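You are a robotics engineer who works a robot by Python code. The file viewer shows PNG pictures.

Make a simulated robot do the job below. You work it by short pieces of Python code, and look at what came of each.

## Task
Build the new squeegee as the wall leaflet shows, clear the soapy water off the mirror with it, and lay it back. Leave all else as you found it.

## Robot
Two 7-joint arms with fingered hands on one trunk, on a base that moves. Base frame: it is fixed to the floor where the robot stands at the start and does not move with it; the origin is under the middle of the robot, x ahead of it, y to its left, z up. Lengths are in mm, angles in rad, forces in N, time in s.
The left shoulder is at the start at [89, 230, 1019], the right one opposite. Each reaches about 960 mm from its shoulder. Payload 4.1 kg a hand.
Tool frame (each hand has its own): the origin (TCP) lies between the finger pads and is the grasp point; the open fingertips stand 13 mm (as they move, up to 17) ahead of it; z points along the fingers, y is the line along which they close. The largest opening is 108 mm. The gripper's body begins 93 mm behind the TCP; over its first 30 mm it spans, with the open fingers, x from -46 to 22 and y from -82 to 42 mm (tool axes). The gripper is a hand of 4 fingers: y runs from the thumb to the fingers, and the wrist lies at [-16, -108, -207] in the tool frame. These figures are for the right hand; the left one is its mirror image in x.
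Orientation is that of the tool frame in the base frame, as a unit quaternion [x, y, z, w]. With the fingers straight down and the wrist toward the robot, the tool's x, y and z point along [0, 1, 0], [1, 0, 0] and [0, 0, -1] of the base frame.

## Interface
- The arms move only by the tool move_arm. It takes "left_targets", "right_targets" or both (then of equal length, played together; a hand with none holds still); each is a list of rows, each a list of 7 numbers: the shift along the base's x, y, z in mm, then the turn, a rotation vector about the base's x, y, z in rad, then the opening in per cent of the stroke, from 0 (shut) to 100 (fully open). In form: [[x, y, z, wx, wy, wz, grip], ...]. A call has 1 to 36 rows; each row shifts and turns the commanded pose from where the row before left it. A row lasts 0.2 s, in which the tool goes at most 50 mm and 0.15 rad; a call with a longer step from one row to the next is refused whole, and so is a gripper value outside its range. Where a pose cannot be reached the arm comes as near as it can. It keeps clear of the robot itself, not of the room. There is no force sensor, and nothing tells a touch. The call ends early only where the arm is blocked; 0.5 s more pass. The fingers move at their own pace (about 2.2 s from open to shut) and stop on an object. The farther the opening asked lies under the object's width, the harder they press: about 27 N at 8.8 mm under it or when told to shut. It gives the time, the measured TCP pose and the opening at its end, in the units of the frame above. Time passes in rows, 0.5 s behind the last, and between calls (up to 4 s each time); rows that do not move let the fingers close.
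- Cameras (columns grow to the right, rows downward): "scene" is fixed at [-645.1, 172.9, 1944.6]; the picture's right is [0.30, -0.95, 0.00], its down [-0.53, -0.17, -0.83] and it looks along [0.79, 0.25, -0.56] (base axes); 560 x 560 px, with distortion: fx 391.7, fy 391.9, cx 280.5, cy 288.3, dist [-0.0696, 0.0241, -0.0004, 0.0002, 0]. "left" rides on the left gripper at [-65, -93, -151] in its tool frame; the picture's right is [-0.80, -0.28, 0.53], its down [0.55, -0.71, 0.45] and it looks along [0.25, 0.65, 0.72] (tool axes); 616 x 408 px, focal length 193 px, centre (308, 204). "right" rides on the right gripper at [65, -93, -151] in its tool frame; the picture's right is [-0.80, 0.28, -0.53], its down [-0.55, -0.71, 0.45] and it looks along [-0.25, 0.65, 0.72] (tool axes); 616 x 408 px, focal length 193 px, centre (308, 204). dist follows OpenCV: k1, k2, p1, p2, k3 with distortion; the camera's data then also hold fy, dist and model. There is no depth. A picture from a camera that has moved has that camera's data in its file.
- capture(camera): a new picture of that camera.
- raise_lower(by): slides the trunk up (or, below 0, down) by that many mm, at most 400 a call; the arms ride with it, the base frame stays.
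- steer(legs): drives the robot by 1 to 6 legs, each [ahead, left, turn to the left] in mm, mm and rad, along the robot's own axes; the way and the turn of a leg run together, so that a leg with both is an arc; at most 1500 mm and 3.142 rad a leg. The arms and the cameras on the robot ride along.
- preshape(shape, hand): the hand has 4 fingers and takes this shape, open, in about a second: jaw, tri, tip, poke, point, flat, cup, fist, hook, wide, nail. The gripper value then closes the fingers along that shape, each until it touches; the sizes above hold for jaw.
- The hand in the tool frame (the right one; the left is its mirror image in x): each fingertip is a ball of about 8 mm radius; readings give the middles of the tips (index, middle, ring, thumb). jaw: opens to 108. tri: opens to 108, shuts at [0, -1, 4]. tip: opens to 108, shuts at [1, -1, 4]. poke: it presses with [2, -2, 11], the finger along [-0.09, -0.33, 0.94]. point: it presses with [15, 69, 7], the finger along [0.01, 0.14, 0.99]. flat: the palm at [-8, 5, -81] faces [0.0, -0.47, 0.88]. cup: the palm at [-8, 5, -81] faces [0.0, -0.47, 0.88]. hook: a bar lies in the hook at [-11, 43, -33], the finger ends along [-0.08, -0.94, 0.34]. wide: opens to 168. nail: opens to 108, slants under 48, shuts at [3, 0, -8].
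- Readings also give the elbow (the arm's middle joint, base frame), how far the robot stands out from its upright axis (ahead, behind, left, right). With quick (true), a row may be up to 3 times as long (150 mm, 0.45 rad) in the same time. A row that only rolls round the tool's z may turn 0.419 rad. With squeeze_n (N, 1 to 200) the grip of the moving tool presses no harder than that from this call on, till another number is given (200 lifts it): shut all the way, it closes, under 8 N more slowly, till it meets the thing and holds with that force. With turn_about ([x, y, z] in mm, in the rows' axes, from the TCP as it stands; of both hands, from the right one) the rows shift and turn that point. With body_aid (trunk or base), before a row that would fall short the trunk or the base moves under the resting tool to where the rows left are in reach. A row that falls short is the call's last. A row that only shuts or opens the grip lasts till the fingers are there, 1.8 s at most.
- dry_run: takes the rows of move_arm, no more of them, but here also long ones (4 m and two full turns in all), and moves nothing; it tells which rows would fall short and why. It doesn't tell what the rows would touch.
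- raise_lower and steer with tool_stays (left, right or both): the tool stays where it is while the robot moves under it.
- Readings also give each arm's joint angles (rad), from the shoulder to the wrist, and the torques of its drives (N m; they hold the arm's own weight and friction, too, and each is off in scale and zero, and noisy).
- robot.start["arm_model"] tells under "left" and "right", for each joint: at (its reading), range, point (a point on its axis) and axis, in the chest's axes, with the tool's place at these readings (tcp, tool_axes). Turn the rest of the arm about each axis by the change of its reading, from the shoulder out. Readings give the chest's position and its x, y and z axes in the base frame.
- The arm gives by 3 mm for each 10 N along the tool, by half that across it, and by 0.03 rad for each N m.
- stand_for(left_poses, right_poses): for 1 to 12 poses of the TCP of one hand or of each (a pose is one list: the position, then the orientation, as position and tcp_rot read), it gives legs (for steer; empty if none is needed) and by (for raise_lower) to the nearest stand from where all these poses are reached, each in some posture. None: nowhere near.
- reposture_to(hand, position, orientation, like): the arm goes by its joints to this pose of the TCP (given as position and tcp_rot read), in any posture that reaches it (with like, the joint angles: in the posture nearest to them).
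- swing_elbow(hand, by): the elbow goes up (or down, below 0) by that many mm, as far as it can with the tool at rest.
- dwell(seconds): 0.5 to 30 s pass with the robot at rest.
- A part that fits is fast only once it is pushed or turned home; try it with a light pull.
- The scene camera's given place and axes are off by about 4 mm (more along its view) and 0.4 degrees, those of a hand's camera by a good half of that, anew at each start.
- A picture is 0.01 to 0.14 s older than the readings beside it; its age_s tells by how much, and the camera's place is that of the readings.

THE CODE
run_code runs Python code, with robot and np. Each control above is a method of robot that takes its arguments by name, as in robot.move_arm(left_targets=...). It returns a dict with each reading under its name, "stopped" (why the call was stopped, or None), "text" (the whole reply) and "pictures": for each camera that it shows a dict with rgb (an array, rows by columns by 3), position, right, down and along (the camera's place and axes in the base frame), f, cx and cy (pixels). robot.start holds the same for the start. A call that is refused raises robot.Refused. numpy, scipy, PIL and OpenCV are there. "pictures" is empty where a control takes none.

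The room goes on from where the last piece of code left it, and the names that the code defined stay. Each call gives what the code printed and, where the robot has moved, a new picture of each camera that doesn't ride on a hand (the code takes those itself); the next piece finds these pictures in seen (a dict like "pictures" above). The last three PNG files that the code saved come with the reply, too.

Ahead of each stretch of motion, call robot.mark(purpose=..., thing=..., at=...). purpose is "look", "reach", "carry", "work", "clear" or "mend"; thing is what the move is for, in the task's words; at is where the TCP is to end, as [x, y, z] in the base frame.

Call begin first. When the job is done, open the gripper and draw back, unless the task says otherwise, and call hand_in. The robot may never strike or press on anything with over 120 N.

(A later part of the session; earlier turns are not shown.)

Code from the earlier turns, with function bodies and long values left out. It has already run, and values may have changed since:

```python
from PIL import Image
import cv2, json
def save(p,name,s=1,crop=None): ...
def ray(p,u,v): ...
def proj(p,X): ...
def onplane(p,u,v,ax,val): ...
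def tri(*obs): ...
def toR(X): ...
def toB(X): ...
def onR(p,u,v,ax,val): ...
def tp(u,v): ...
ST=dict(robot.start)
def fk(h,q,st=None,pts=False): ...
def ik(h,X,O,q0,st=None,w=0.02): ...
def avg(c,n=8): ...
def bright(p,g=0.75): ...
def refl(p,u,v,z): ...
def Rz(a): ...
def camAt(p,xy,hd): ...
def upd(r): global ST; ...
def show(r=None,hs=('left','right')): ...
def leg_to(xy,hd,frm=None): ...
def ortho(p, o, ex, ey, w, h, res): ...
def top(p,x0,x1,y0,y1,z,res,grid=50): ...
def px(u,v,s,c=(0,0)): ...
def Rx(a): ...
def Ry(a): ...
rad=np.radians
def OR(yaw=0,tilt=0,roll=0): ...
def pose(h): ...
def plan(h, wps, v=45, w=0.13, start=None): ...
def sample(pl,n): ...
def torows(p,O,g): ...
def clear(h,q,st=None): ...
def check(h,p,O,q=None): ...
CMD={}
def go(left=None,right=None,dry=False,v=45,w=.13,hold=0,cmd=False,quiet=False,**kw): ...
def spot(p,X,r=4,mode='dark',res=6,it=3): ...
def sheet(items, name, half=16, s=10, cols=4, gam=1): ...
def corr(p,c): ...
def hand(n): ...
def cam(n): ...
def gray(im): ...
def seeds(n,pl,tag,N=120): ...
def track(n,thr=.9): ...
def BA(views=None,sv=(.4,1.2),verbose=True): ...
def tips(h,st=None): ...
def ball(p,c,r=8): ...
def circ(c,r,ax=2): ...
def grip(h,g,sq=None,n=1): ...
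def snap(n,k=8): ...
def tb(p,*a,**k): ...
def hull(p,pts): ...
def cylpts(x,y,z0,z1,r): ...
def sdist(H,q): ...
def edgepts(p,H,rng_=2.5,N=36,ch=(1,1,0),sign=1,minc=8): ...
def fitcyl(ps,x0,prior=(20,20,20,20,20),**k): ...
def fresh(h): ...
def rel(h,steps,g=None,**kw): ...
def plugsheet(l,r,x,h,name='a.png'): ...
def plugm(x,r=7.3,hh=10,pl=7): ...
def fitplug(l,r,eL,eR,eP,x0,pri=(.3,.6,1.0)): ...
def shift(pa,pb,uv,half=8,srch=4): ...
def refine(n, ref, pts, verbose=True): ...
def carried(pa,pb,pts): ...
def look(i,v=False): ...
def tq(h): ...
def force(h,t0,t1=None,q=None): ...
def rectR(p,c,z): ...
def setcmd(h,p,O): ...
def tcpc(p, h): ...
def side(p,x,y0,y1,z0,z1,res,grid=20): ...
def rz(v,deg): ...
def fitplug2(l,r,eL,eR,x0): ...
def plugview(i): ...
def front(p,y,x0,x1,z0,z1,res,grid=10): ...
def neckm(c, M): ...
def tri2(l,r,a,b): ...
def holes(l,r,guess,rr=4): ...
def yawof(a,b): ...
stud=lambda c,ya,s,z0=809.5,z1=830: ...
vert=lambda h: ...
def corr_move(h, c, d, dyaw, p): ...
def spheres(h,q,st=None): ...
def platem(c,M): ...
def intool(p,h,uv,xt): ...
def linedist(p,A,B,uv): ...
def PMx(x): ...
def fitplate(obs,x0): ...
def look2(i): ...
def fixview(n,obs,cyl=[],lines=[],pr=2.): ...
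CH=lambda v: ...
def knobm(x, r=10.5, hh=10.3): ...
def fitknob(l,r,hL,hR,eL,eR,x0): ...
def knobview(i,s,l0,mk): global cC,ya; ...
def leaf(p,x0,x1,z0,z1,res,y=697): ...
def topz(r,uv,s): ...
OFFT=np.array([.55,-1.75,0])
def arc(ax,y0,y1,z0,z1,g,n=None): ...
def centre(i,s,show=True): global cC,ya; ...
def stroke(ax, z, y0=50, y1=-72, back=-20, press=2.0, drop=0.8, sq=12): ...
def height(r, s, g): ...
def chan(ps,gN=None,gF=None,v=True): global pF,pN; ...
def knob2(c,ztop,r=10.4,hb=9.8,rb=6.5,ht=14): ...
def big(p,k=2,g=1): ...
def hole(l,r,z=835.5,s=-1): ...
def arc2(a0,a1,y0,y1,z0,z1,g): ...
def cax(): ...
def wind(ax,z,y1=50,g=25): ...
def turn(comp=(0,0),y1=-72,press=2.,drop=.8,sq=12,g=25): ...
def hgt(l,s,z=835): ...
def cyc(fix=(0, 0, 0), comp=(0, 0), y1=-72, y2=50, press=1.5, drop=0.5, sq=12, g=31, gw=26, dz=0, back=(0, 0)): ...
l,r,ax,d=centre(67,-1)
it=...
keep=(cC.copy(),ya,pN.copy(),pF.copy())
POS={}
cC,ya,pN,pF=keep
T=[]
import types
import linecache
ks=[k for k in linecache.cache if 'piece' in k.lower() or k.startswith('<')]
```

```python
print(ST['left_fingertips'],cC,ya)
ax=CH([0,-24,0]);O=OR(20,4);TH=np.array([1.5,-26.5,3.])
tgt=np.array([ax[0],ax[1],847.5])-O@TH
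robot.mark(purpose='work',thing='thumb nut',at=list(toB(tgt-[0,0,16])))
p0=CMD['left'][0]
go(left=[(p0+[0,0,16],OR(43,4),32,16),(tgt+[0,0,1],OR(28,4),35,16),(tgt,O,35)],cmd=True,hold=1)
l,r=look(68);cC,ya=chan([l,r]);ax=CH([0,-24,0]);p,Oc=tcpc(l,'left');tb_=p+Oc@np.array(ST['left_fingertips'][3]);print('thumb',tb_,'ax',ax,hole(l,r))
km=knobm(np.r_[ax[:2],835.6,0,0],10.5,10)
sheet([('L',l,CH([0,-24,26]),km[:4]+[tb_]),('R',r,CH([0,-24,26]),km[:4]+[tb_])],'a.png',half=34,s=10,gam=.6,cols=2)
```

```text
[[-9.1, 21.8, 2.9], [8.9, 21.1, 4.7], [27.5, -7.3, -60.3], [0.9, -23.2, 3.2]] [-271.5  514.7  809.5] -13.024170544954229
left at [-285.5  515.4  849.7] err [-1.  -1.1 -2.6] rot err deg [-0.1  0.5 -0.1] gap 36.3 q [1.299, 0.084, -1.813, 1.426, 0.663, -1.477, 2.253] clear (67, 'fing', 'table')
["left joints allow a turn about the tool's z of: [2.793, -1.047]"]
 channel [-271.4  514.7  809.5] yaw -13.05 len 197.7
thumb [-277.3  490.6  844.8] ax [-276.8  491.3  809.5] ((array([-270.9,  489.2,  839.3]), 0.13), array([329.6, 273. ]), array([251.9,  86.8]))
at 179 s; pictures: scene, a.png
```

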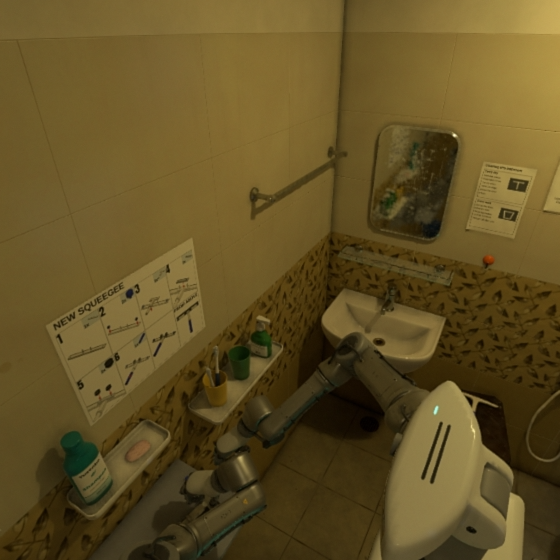

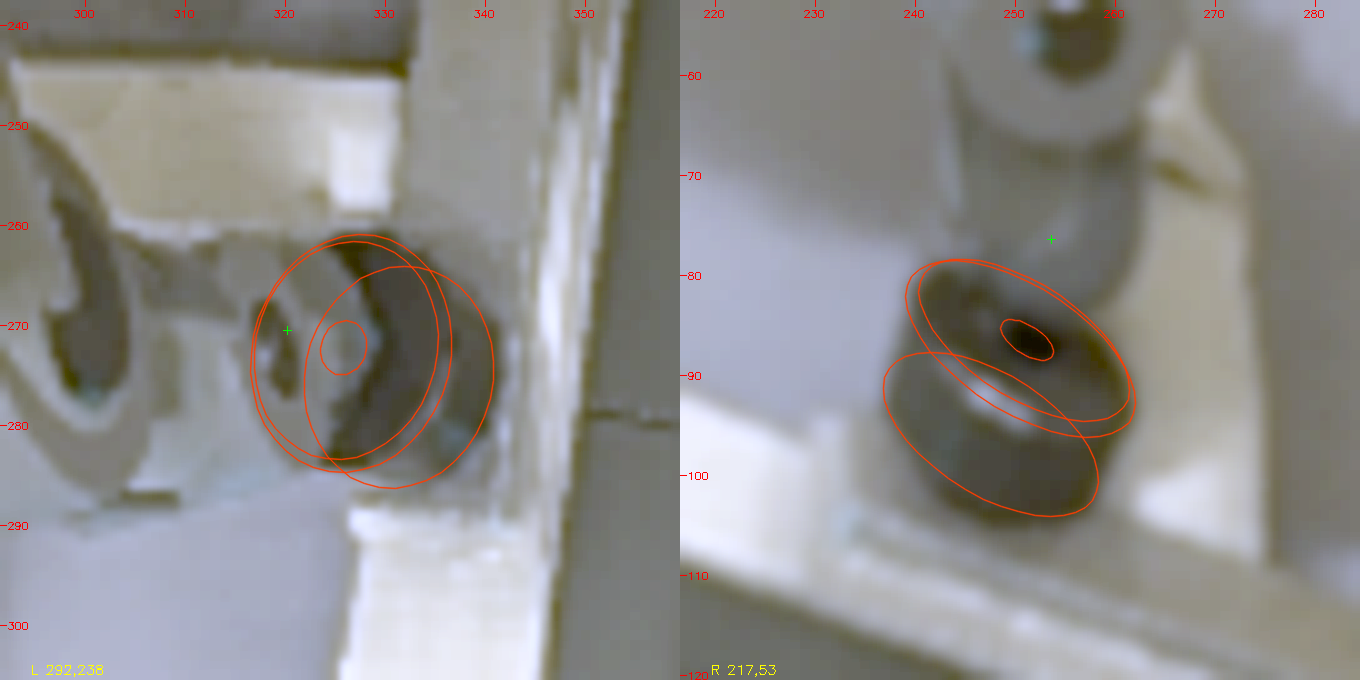

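```python
t0=tq('left');r0=r
rel('left',[[.4,.4,-4],[0,0,-4],[0,0,-4],[0,0,-2]],35);CMD['left']=(CMD['left'][0]+[.4,.4,-14],CMD['left'][1])
print('force',force('left',t0))
l,r=look(69);cC,ya=chan([l,r]);ax=CH([0,-24,0]);p,Oc=tcpc(l,'left');tb_=p+Oc@np.array(ST['left_fingertips'][3]);print('tcp',p,'thumb',tb_,'ax',ax)
km=knobm(np.r_[ax[:2],835.6,0,0],10.5,10)
sheet([('L',l,CH([0,-24,26]),km[:4]+[tb_]),('R',r,CH([0,-24,26]),km[:4]+[tb_])],'a.png',half=34,s=10,gam=.6,cols=2)
```

```text
left at [-283.7  515.9  847.3] gap 38.3 tips [[-9.0, 27.1, 5.3], [8.7, 27.3, 3.6], [27.5, -7.3, -60.3], [1.5, -25.4, 3.1]]
force [-3.4 -3.1 21.3]
 channel [-271.4  514.8  809.5] yaw -13.01 len 197.8
tcp [-284.1  515.8  847.1] thumb [-277.1  491.5  842.6] ax [-276.8  491.4  809.5]
at 181 s; pictures: scene, a.png
```

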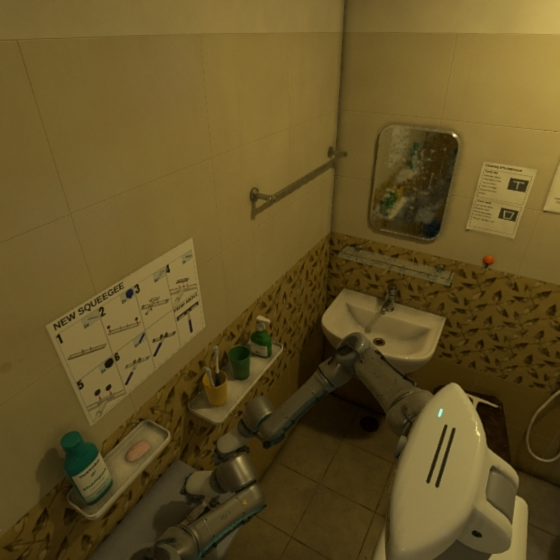

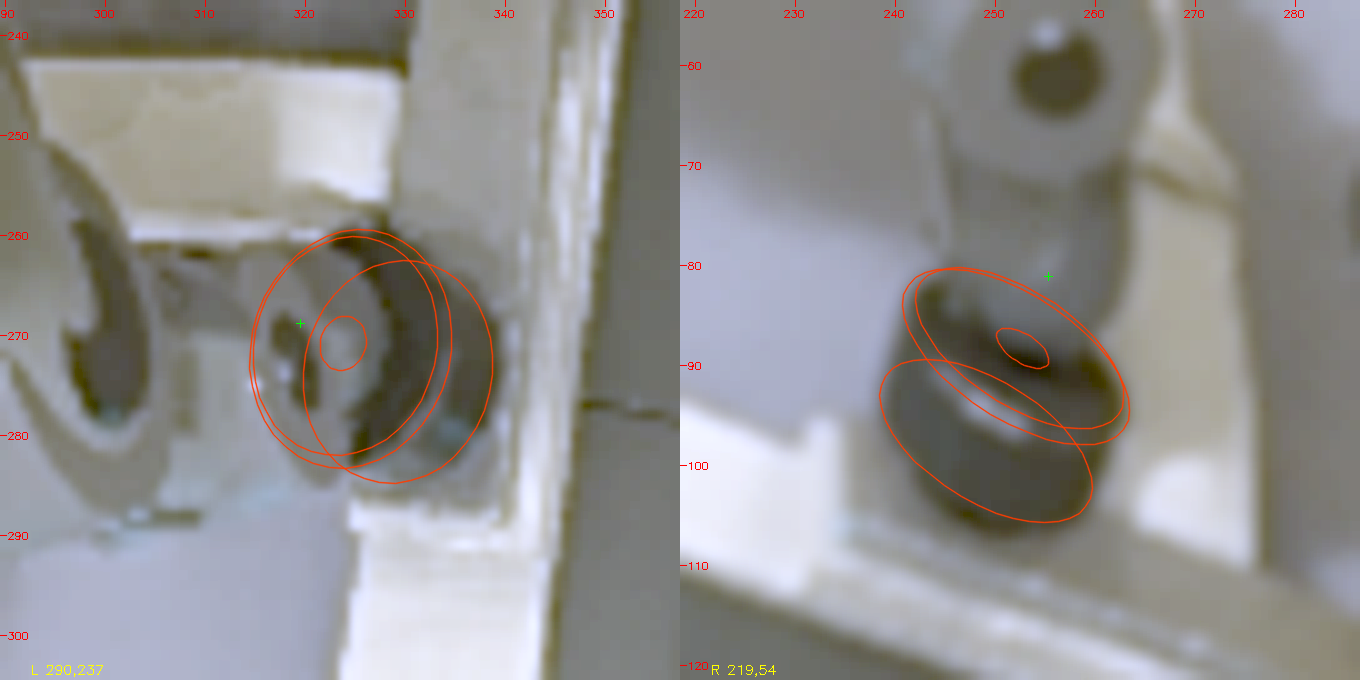

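```python
def pressview(i,s=-1,zt=835.6):
    global cC,ya,l,r,ax
    l,r=look(i);cC,ya=chan([l,r]);ax=CH([0,24*s,0]);p,Oc=tcpc(l,'left');tb_=p+Oc@np.array(ST['left_fingertips'][3]);print('tcp',p,'thumb',tb_,'ax',ax)
    km=knobm(np.r_[ax[:2],zt,0,0],10.5,10)
    sheet([('L',l,CH([0,24*s,26]),km[:4]+[tb_]),('R',r,CH([0,24*s,26]),km[:4]+[tb_])],'a.png',half=34,s=10,gam=.6,cols=2)
rel('left',[[0,0,-3],[0,0,-3],[0,0,-3]],35);CMD['left']=(CMD['left'][0]+[0,0,-9],CMD['left'][1])
print('force',force('left',t0))
pressview(70)
```

```text
left at [-283.5  516.   847. ] gap 38.6 tips [[-9.0, 27.1, 5.3], [8.7, 27.3, 3.6], [27.5, -7.3, -60.3], [1.5, -25.4, 3.1]]
force [-3.7 -2.4 35.5]
 channel [-271.4  514.8  809.5] yaw -13.01 len 197.7
tcp [-284.   515.8  846.9] thumb [-277.   491.4  842.7] ax [-276.8  491.4  809.5]
at 182 s; pictures: scene, a.png
```

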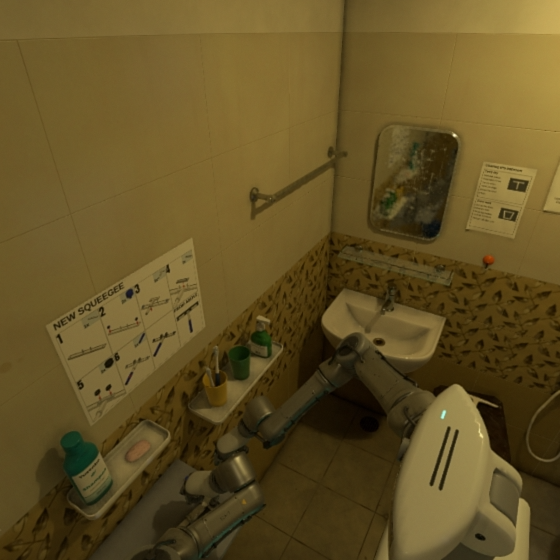

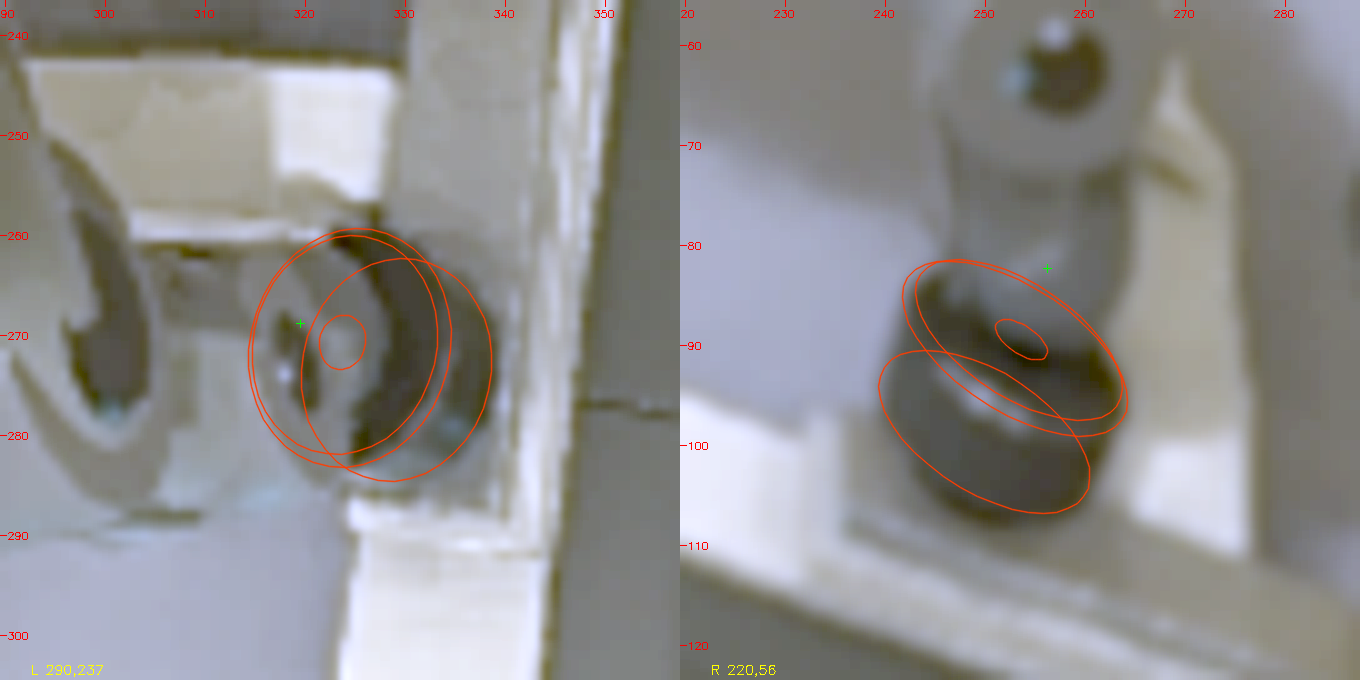

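```python
keep=(cC.copy(),ya,pN.copy(),pF.copy())
POS[68]=chan([cam('L68'),cam('R68')],v=False);POS[69]=chan([cam('L69'),cam('R69')],v=False);POS[70]=chan([cam('L70'),cam('R70')],v=False)
def nutim(i,s=-1,res=10):
    c_,y_=POS[i];a=c_+rz([0,24*s,0],y_);r_=cam(f'R{i}');d=toR(r_['position'])-a;d[2]=0;d/=np.linalg.norm(d);ey=np.array([-d[1],d[0],0])
    return ortho(r_,np.r_[(a-ey*22)[:2],850],ey,[0,0,-1],44,50,res).astype(float)
T=[];ref=nutim(62).sum(2).astype(np.float32)
for i in(57,61,62,64,68,69,70):
    im=nutim(i);g=im.sum(2).astype(np.float32)
    c=cv2.matchTemplate(g[140:400,70:370],ref[170:370,100:340],cv2.TM_CCOEFF_NORMED);j,k=np.unravel_index(c.argmax(),c.shape)
    pr=g[:,190:250].mean(1);lo=pr[270:300].mean();hi=pr[370:390].mean();e=300+np.argmax(pr[300:]>(lo+hi)/2)
    print(i,'shift down',(j-30)/10,'side',(k-30)/10,round(float(c.max()),3),'bottom edge z',850-e/10,round(lo),round(hi))
    a=np.ascontiguousarray(((im/[1,.85,.45]/200).clip(0,1)**.55*255).astype(np.uint8))
    for z in range(800,851,5): y=int((850-z)*10);cv2.line(a,(0,y),(8 if z%10 else 440,y),(255,0,0),1)
    cv2.putText(a,str(i),(10,20),0,.6,(255,255,0),2);T.append(a)
T.pop(1)
Image.fromarray(np.vstack([np.hstack(T[:3]),np.hstack(T[3:])])).save('a.png')
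cC,ya,pN,pF=keep
it=[]
for i in range(49,57):
    try:
        l_=cam(f'L{i}');p_,O_=tcpc(l_,'left');print(i,p_)
        it.append((f'R{i}',cam(f'R{i}'),p_-[0,0,6]))
    except Exception as e: print(i,e)
sheet(it,'b.png',half=24,s=7,gam=.55,cols=4)
```

```text
57 shift down -0.5 side 0.3 0.973 bottom edge z 815.3 43 128
61 shift down -0.1 side 0.0 0.999 bottom edge z 815.7 43 124
62 shift down 0.0 side 0.0 1.0 bottom edge z 815.6 43 121
64 shift down 0.1 side -0.1 0.966 bottom edge z 815.1 39 124
68 shift down 0.6 side 1.1 0.858 bottom edge z 814.6 39 132
69 shift down 0.8 side 0.9 0.873 bottom edge z 814.4 41 134
70 shift down 0.9 side 1.1 0.871 bottom edge z 814.3 42 118
49 [-551.2  507.   858.3]
50 [-550.1  505.5  819.6]
51 [-550.2  505.6  819.6]
52 [-550.2  505.4  851.1]
53 [-272.   497.4  852.9]
54 [-273.4  496.3  834.6]
55 [-273.1  496.2  832.4]
56 [-274.2  497.8  832.7]
at 182 s; pictures: a.png, b.png
```

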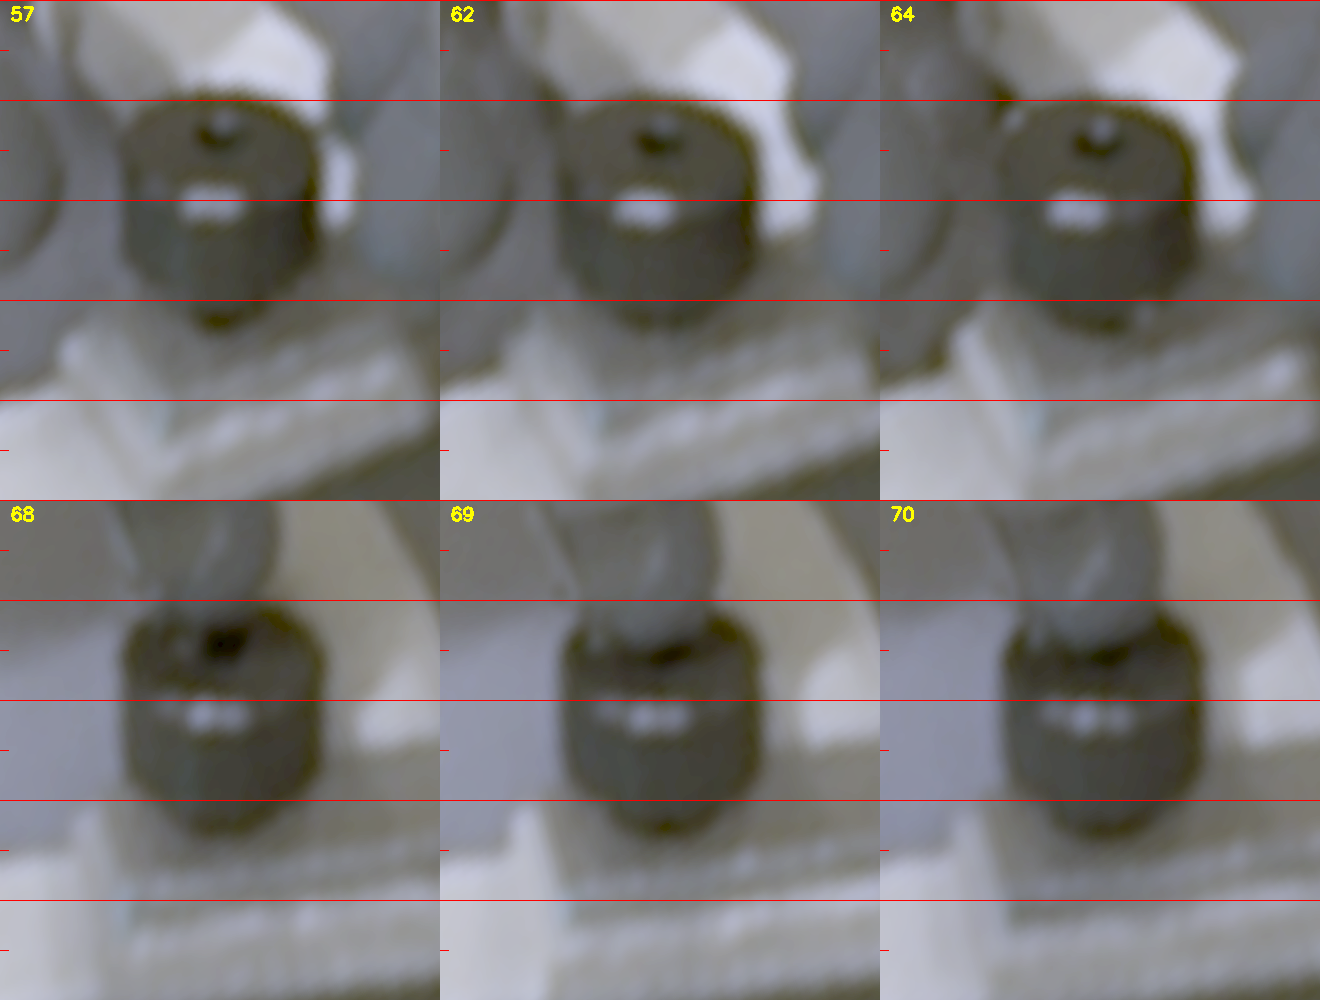

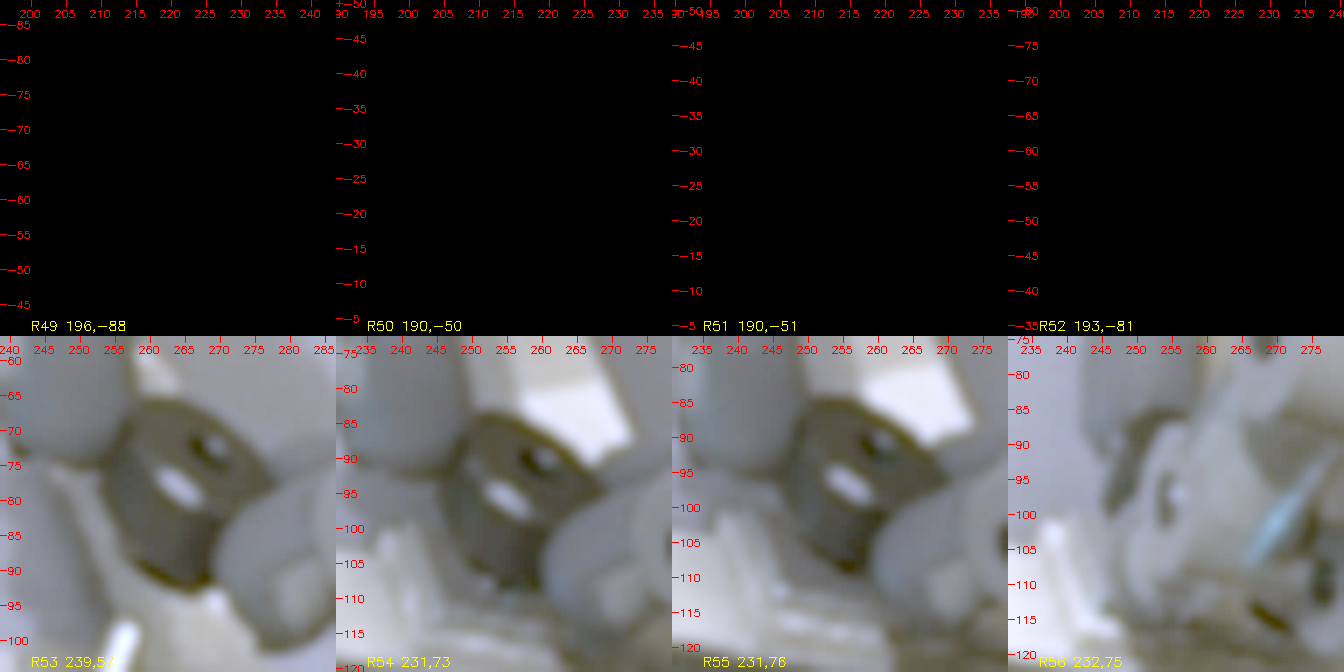

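```python
ax=CH([0,-24,0]);p0=CMD['left'][0];print(p0)
a=ax+[.2,.3,0]
robot.mark(purpose='work',thing='thumb nut',at=list(toB([ax[0],ax[1],834.5])))
q=lambda y,z:np.r_[(a+rz(OFFT,y))[:2],z]
go(left=[(p0+[0,0,26],None,35,14),(q(42,854),OR(42,4),31,16),(q(55,841),OR(55,4),28,10),(q(55,835.5),OR(55,4),26,6)],cmd=True,hold=1)
KZ=835.1
l,r,ax,d=centre(71,-1);print(hgt(l,-1))
```

```text
[-284.1  516.9  829.3]
left at [-274.4  490.7  833.3] err [ 0.4 -0.5 -2.2] rot err deg [-0.3  0.1  0.3] gap 27.2 q [1.204, -0.157, -1.665, 1.066, 0.848, -1.772, 2.553] clear (50, 'fing', 'table')
["left joints allow a turn about the tool's z of: [3.316, -0.349]"]
 channel [-270.9  514.6  809.5] yaw -12.89 len 197.7
tcp [-275.2  490.2  833.6] yaw 55.1 off [0.7 0.5]
(np.float64(835.8), np.float64(0.01))
at 184 s; pictures: scene, a.png
```

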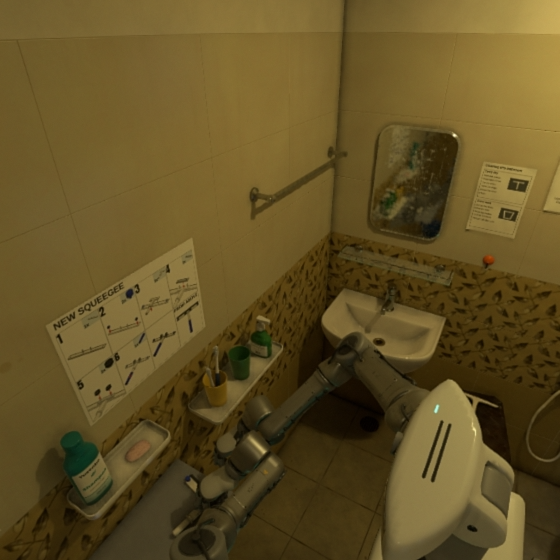

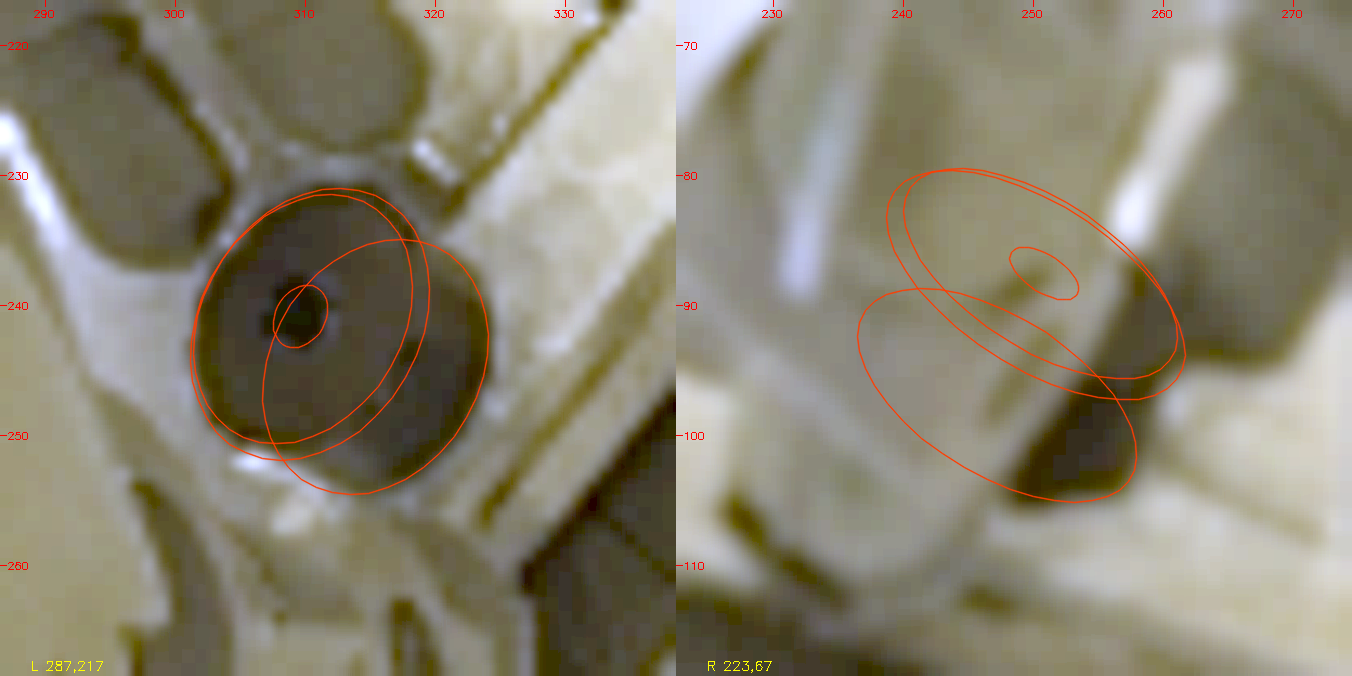

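```python
robot.mark(purpose='work',thing='thumb nut',at=list(toB([ax[0],ax[1],834.])))
cyc(comp=(0,1),y1=-72,y2=55,press=5,drop=.3,sq=13,back=(.4,-.5))
l,r,ax,d=centre(72,-1);print(hgt(l,-1))
```

```text
34 rows; at [-274.2  489.7  833.4] gap 29.6 None
 channel [-269.7  513.   809.5] yaw -15.44 len 197.7
tcp [-274.6  490.8  833.9] yaw 55.0 off [ 0.3 -1.5]
(np.float64(834.9), np.float64(0.15))
at 192 s; pictures: scene, a.png
```

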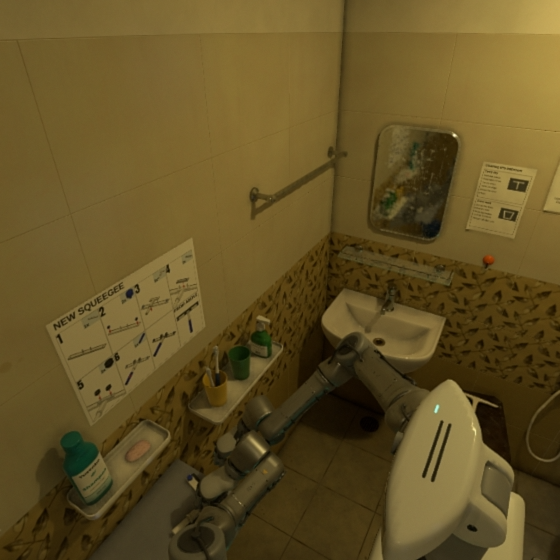

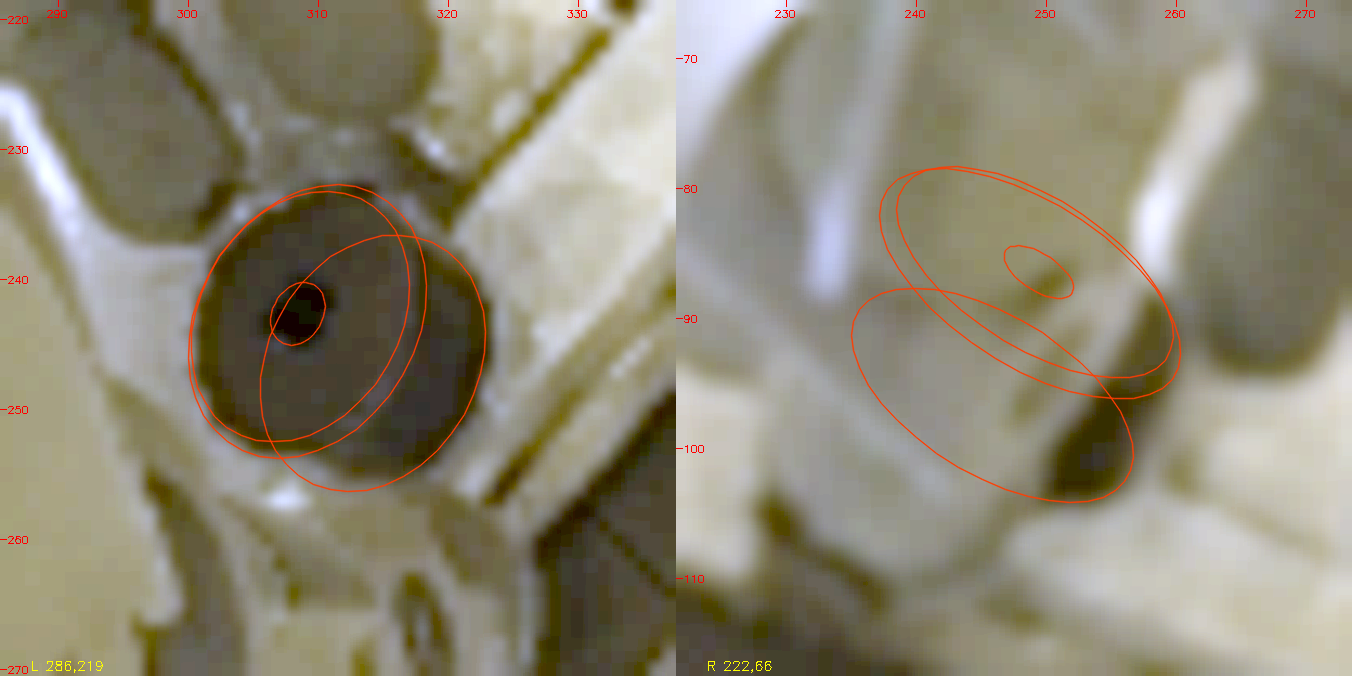

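```python
def lowedge(i,s=-1):
    POS[i]=(cC.copy(),ya);g=nutim(i,s).sum(2);o=[]
    for c0 in(255,275,295):
        pr=g[:,c0-8:c0+8].mean(1);lo=pr[220:330].min();k=220+pr[220:330].argmin();hi=pr[k+45:k+80].mean();o.append(round(850-(k+np.argmax(pr[k:]>(lo+hi)/2))/10,1))
    return o
def run(n,i0,s=-1,comp=(0,3),dz=-.25,press=5,y1=-72,y2=55,lim=6):
    global l,r,ax,d
    for k in range(n):
        y_=ya;fx=np.r_[d*.8,0] if np.abs(d).max()>1. else np.zeros(3)
        cyc(fix=fx,comp=comp,y1=y1,y2=y2,press=press,drop=.3,sq=13,back=(-comp[0],-comp[1]+.5),dz=dz)
        l,r,ax,d=centre(i0+k,s,k==n-1);print('  height',hgt(l,s),lowedge(i0+k,s),'turned',round(ya-y_,1))
        if abs(ya-y_)>lim or np.abs(d).max()>4: break
print(lowedge(72))
run(3,73)
```

```text
[np.float64(816.4), np.float64(818.8), np.float64(819.8)]
35 rows; at [-274.2  489.4  833.1] gap 26.1 None
 channel [-271.5  501.4  809.5] yaw -19.12 len 222.4
tcp [-274.6  490.4  833.8] yaw 55.3 off [ -3.  -12.3]
  height (np.float64(833.65), np.float64(3.05)) [np.float64(825.1), np.float64(826.2), np.float64(827.5)] turned -3.7
at 201 s; pictures: scene
```

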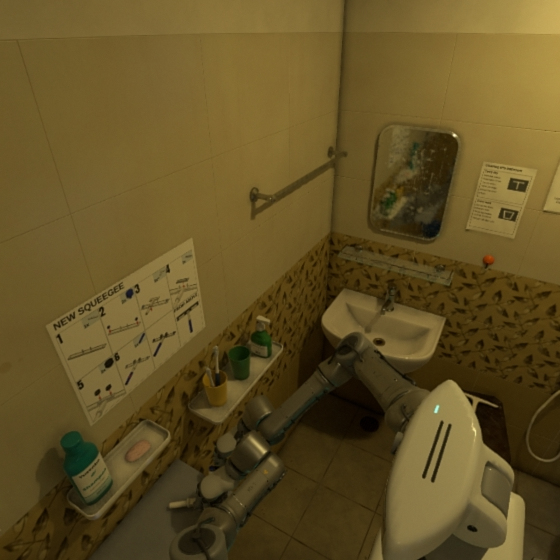

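```python
Image.fromarray(np.vstack([big(l),big(r)])).save('a.png')
Image.fromarray(np.hstack([tb(l,-430,-140,370,660,809.5,2.2),tb(r,-430,-140,370,660,809.5,2.2)])).save('b.png')
```

```text
at 201 s; pictures: a.png, b.png
```

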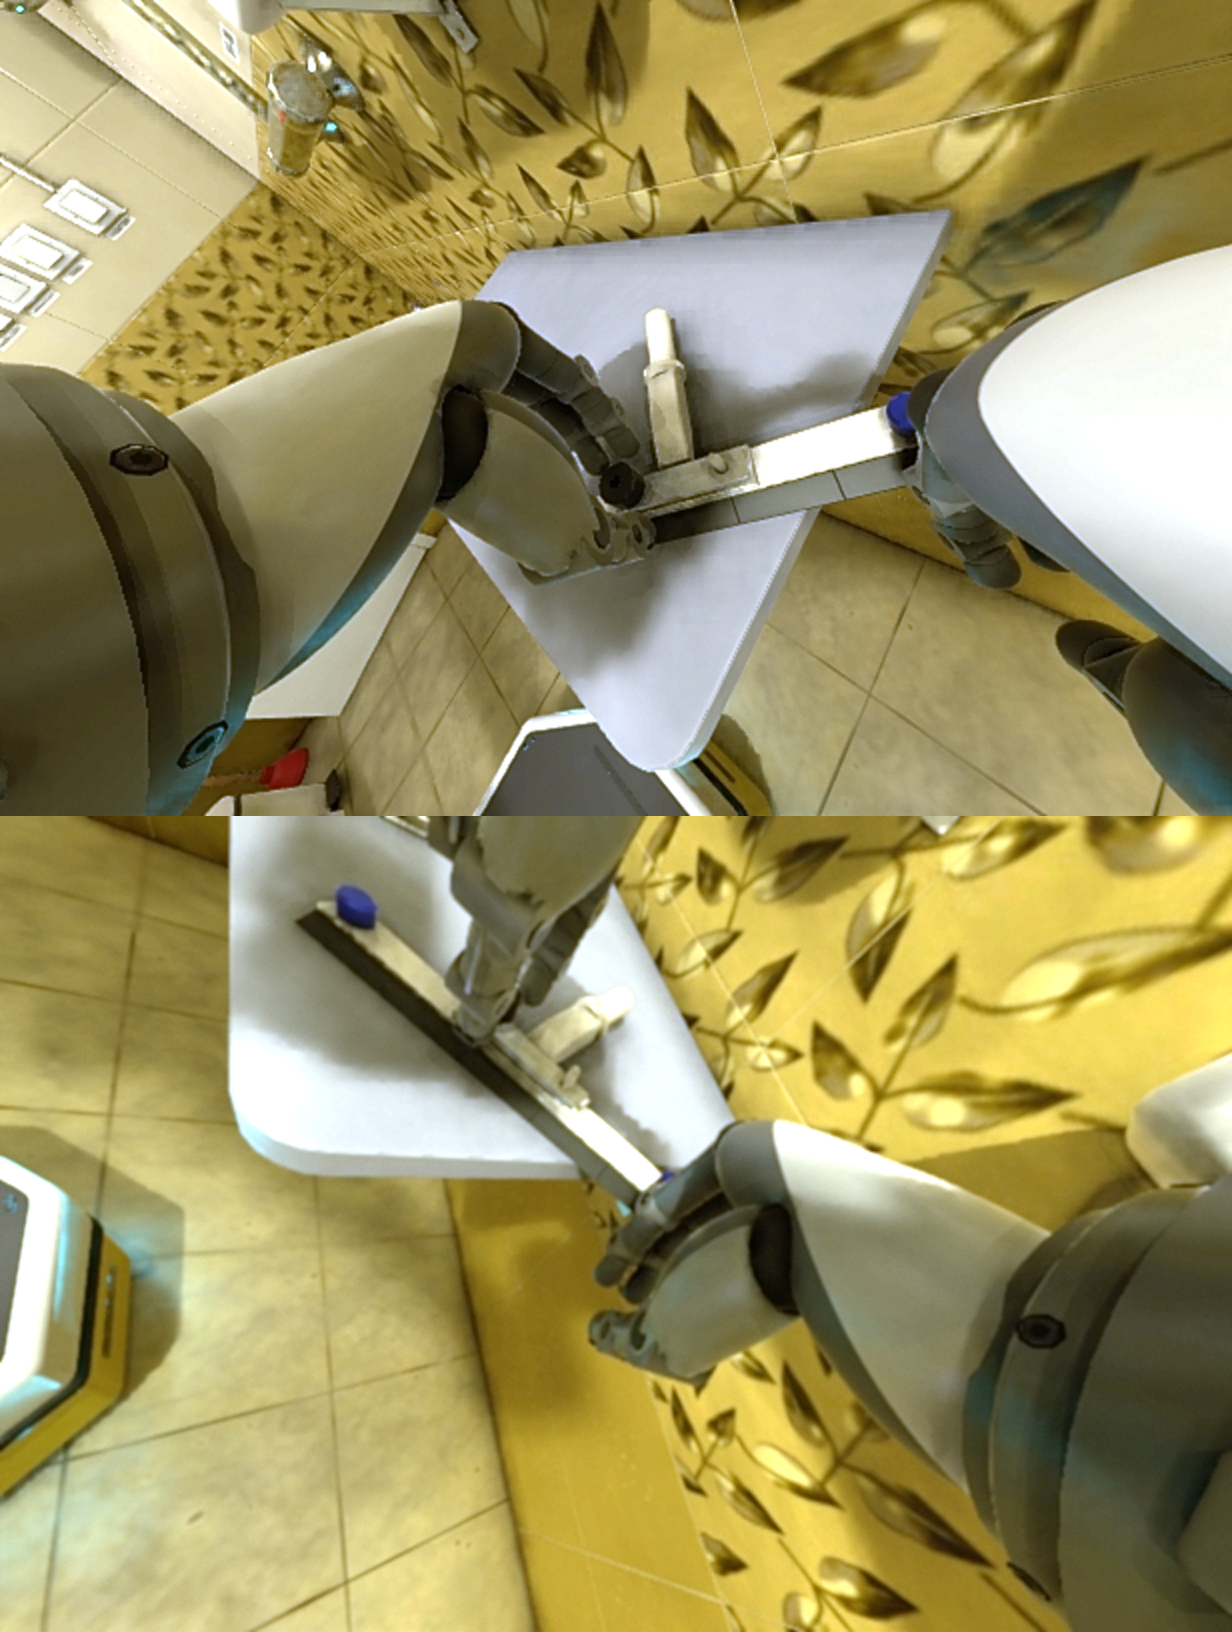

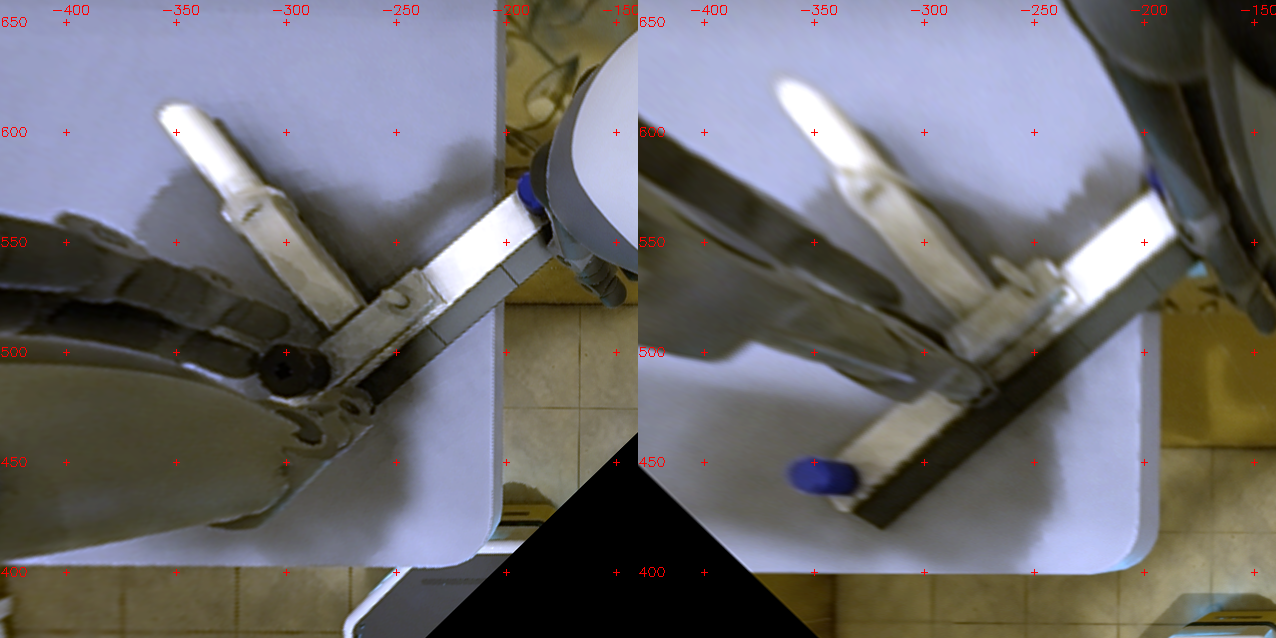

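```python
g=spot(r,[-345,443,814],11,'blue',it=4)[1];x=np.r_[g[:2],809.7,818.3,7.5]
for k in range(2): x,ed=fitcyl([r],x,prior=(20,20,.01,.01,.01),rng_=2.5)
print(x);pN=np.r_[x[:2],809.5]
ya=-50;cC=pN+rz([0,99,0],ya)
def ovl():
    M=Rz(rad(ya));return [np.array([CH(v) for v in([-11,-111,0],[11,-111,0],[11,111,0],[-11,111,0],[-11,-111,0])])]+platem(CH([0,0,7.8]),M)[:1]+stud(cC,ya,1,817.3)+neckm(CH([0,0,4.8]),M)[3:]+[circ(CH([0,s*99,8.8]),7.5) for s in(-1,1)]
sheet([('L',l,CH([0,24,10]),ovl()),('R',r,CH([0,24,10]),ovl()),('L',l,CH([0,80,0]),ovl()),('R',r,CH([0,80,0]),ovl())],'a.png',half=48,s=7,gam=.6,cols=2)
```

```text
[-336.1  442.   809.7  818.3    7.5]
at 201 s; pictures: a.png
```

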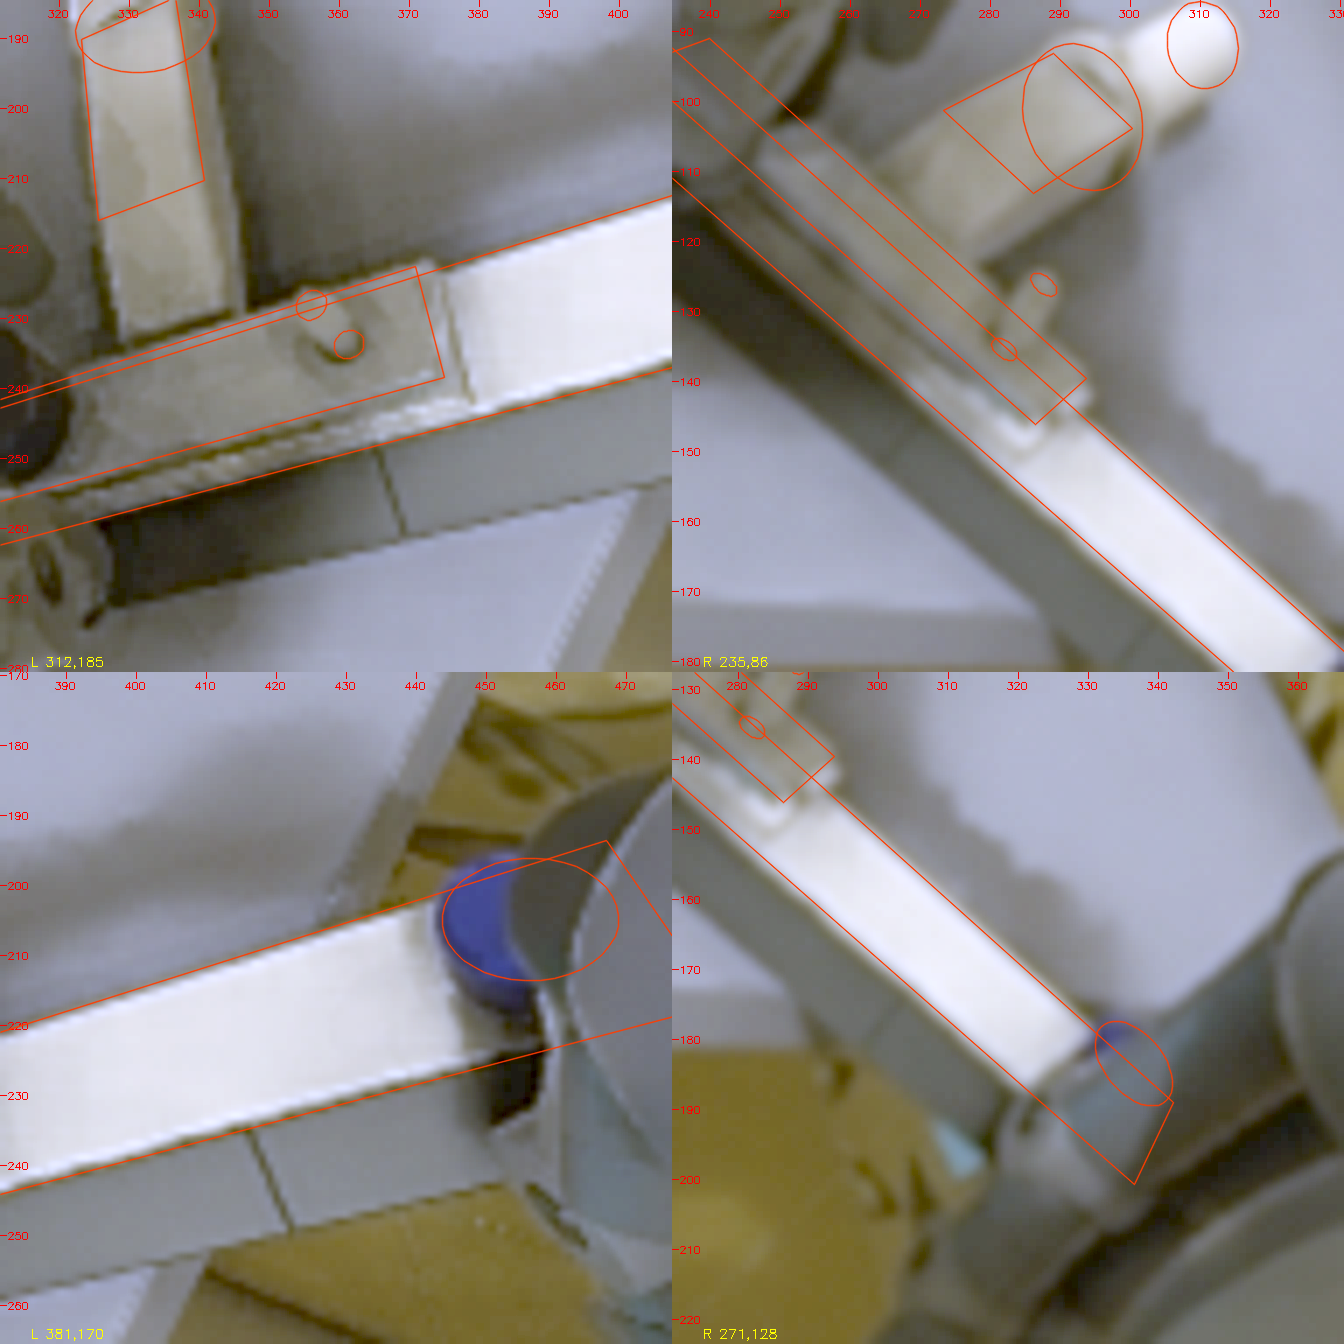

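```python
cC=cC+rz([0,-.4,0],ya);pF=CH([0,99,0]);ax=CH([0,-24,0]);print(cC,ax,hgt(l,-1),lowedge(73))
print('far stud top',tri2(l,r,(355.6,227.6),(287.3,126.2)),CH([0,24,20.5]))
p,Oc=tcpc(l,'left');print(p,(ax+rz(OFFT,55)-p)[:2]);print(tips('right'))
km=knobm(np.r_[ax[:2],834.6,0,0],10.5,10)
sheet([('L',l,CH([0,-24,20]),km[:4]+platem(CH([0,0,7.8]),Rz(rad(ya)))[:1]),('R',r,CH([0,-24,20]),km[:4]+platem(CH([0,0,7.8]),Rz(rad(ya)))[:1])],'a.png',half=26,s=13,gam=.5,cols=2)
```

```text
[-260.6  505.4  809.5] [-279.   490.   809.5] (np.float64(834.8), np.float64(0.54)) [np.float64(821.9), np.float64(816.9), np.float64(819.2)]
far stud top (array([-242.8,  521.8,  829. ]), 0.06) [-242.2  520.8  830. ]
[-274.6  490.4  833.8] [-2.6 -1. ]
[[-149.3  530.5  785. ]
 [-137.9  546.2  784.6]
 [-126.6  558.3  787.9]
 [-124.3  519.5  786.6]]
at 201 s; pictures: a.png
```

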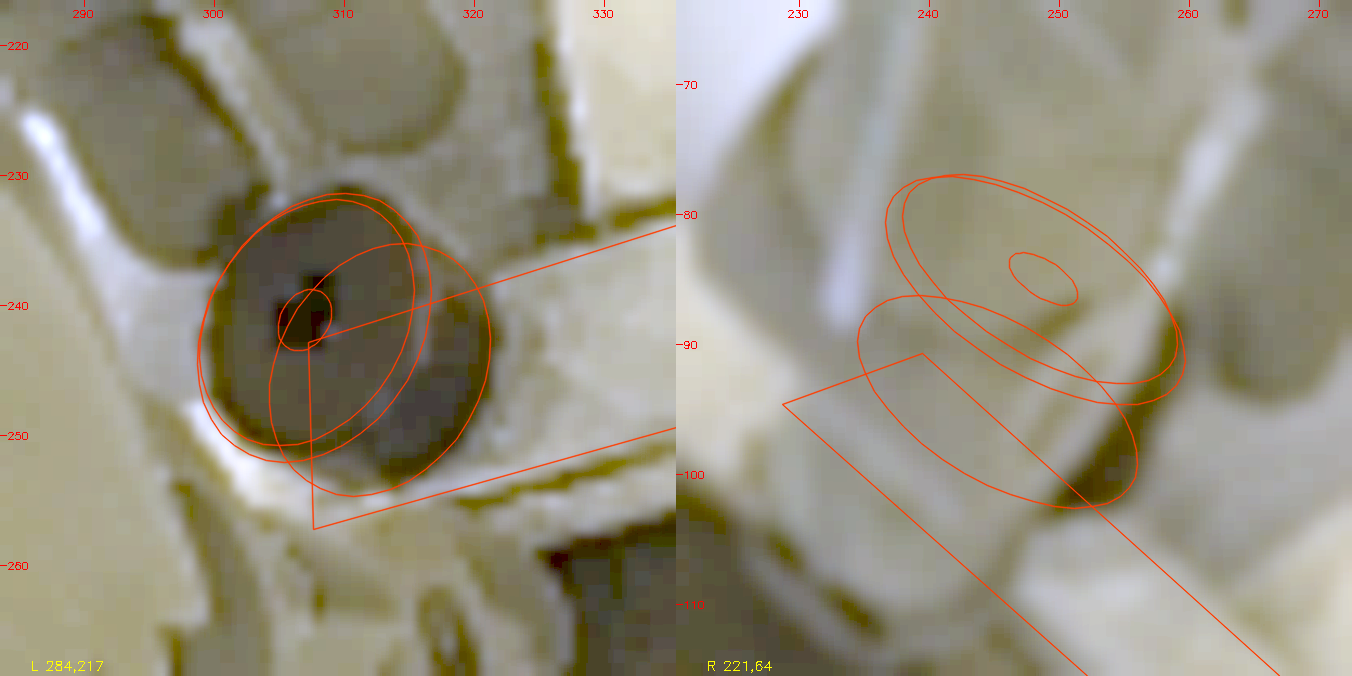

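```python
robot.mark(purpose='work',thing='thumb nut',at=list(toB([ax[0],ax[1],833.5])))
cyc(fix=(-2.2,-.6,0),comp=(0,1),y1=-20,y2=None,press=2,drop=.2,sq=16,g=30)
l,r=look(74)
Image.fromarray(np.hstack([tb(l,-430,-140,370,660,809.5,2.2),tb(r,-430,-140,370,660,809.5,2.2)])).save('b.png')
def chan1(l,r,ya0,cams=None):
    # pose from the near plug and the far stud's top / far plug where seen
    g=spot(r,[pN[0],pN[1],814],11,'blue',it=4)[1];x=np.r_[g[:2],809.7,818.3,7.5]
    for k in range(2): x,ed=fitcyl(cams or [l,r],x,prior=(20,20,.01,.01,.01),rng_=2.5)
    return np.r_[x[:2],809.5]
pN=chan1(l,r,ya);print(pN);h=hole(l,r,834.6);print(h);ya=yawof(pN,np.r_[h[0][0][:2],809.5]);cC=pN+rz([0,99,0],ya);print(cC,ya)
sheet([('L',l,CH([0,-24,10]),ovl()),('R',r,CH([0,-24,10]),ovl()),('L',l,CH([0,70,0]),ovl()),('R',r,CH([0,70,0]),ovl())],'a.png',half=48,s=7,gam=.6,cols=2)
```

```text
14 rows; at [-278.6  488.9  834.1] gap 33.3 None
[-337.5  440.9  809.5]
((array([-279.9,  488.9,  834.7]), 0.47), array([308.4, 243.9]), array([247.1,  84.4]))
[-261.4  504.3  809.5] -50.212605795453975
at 206 s; pictures: scene, b.png, a.png
```

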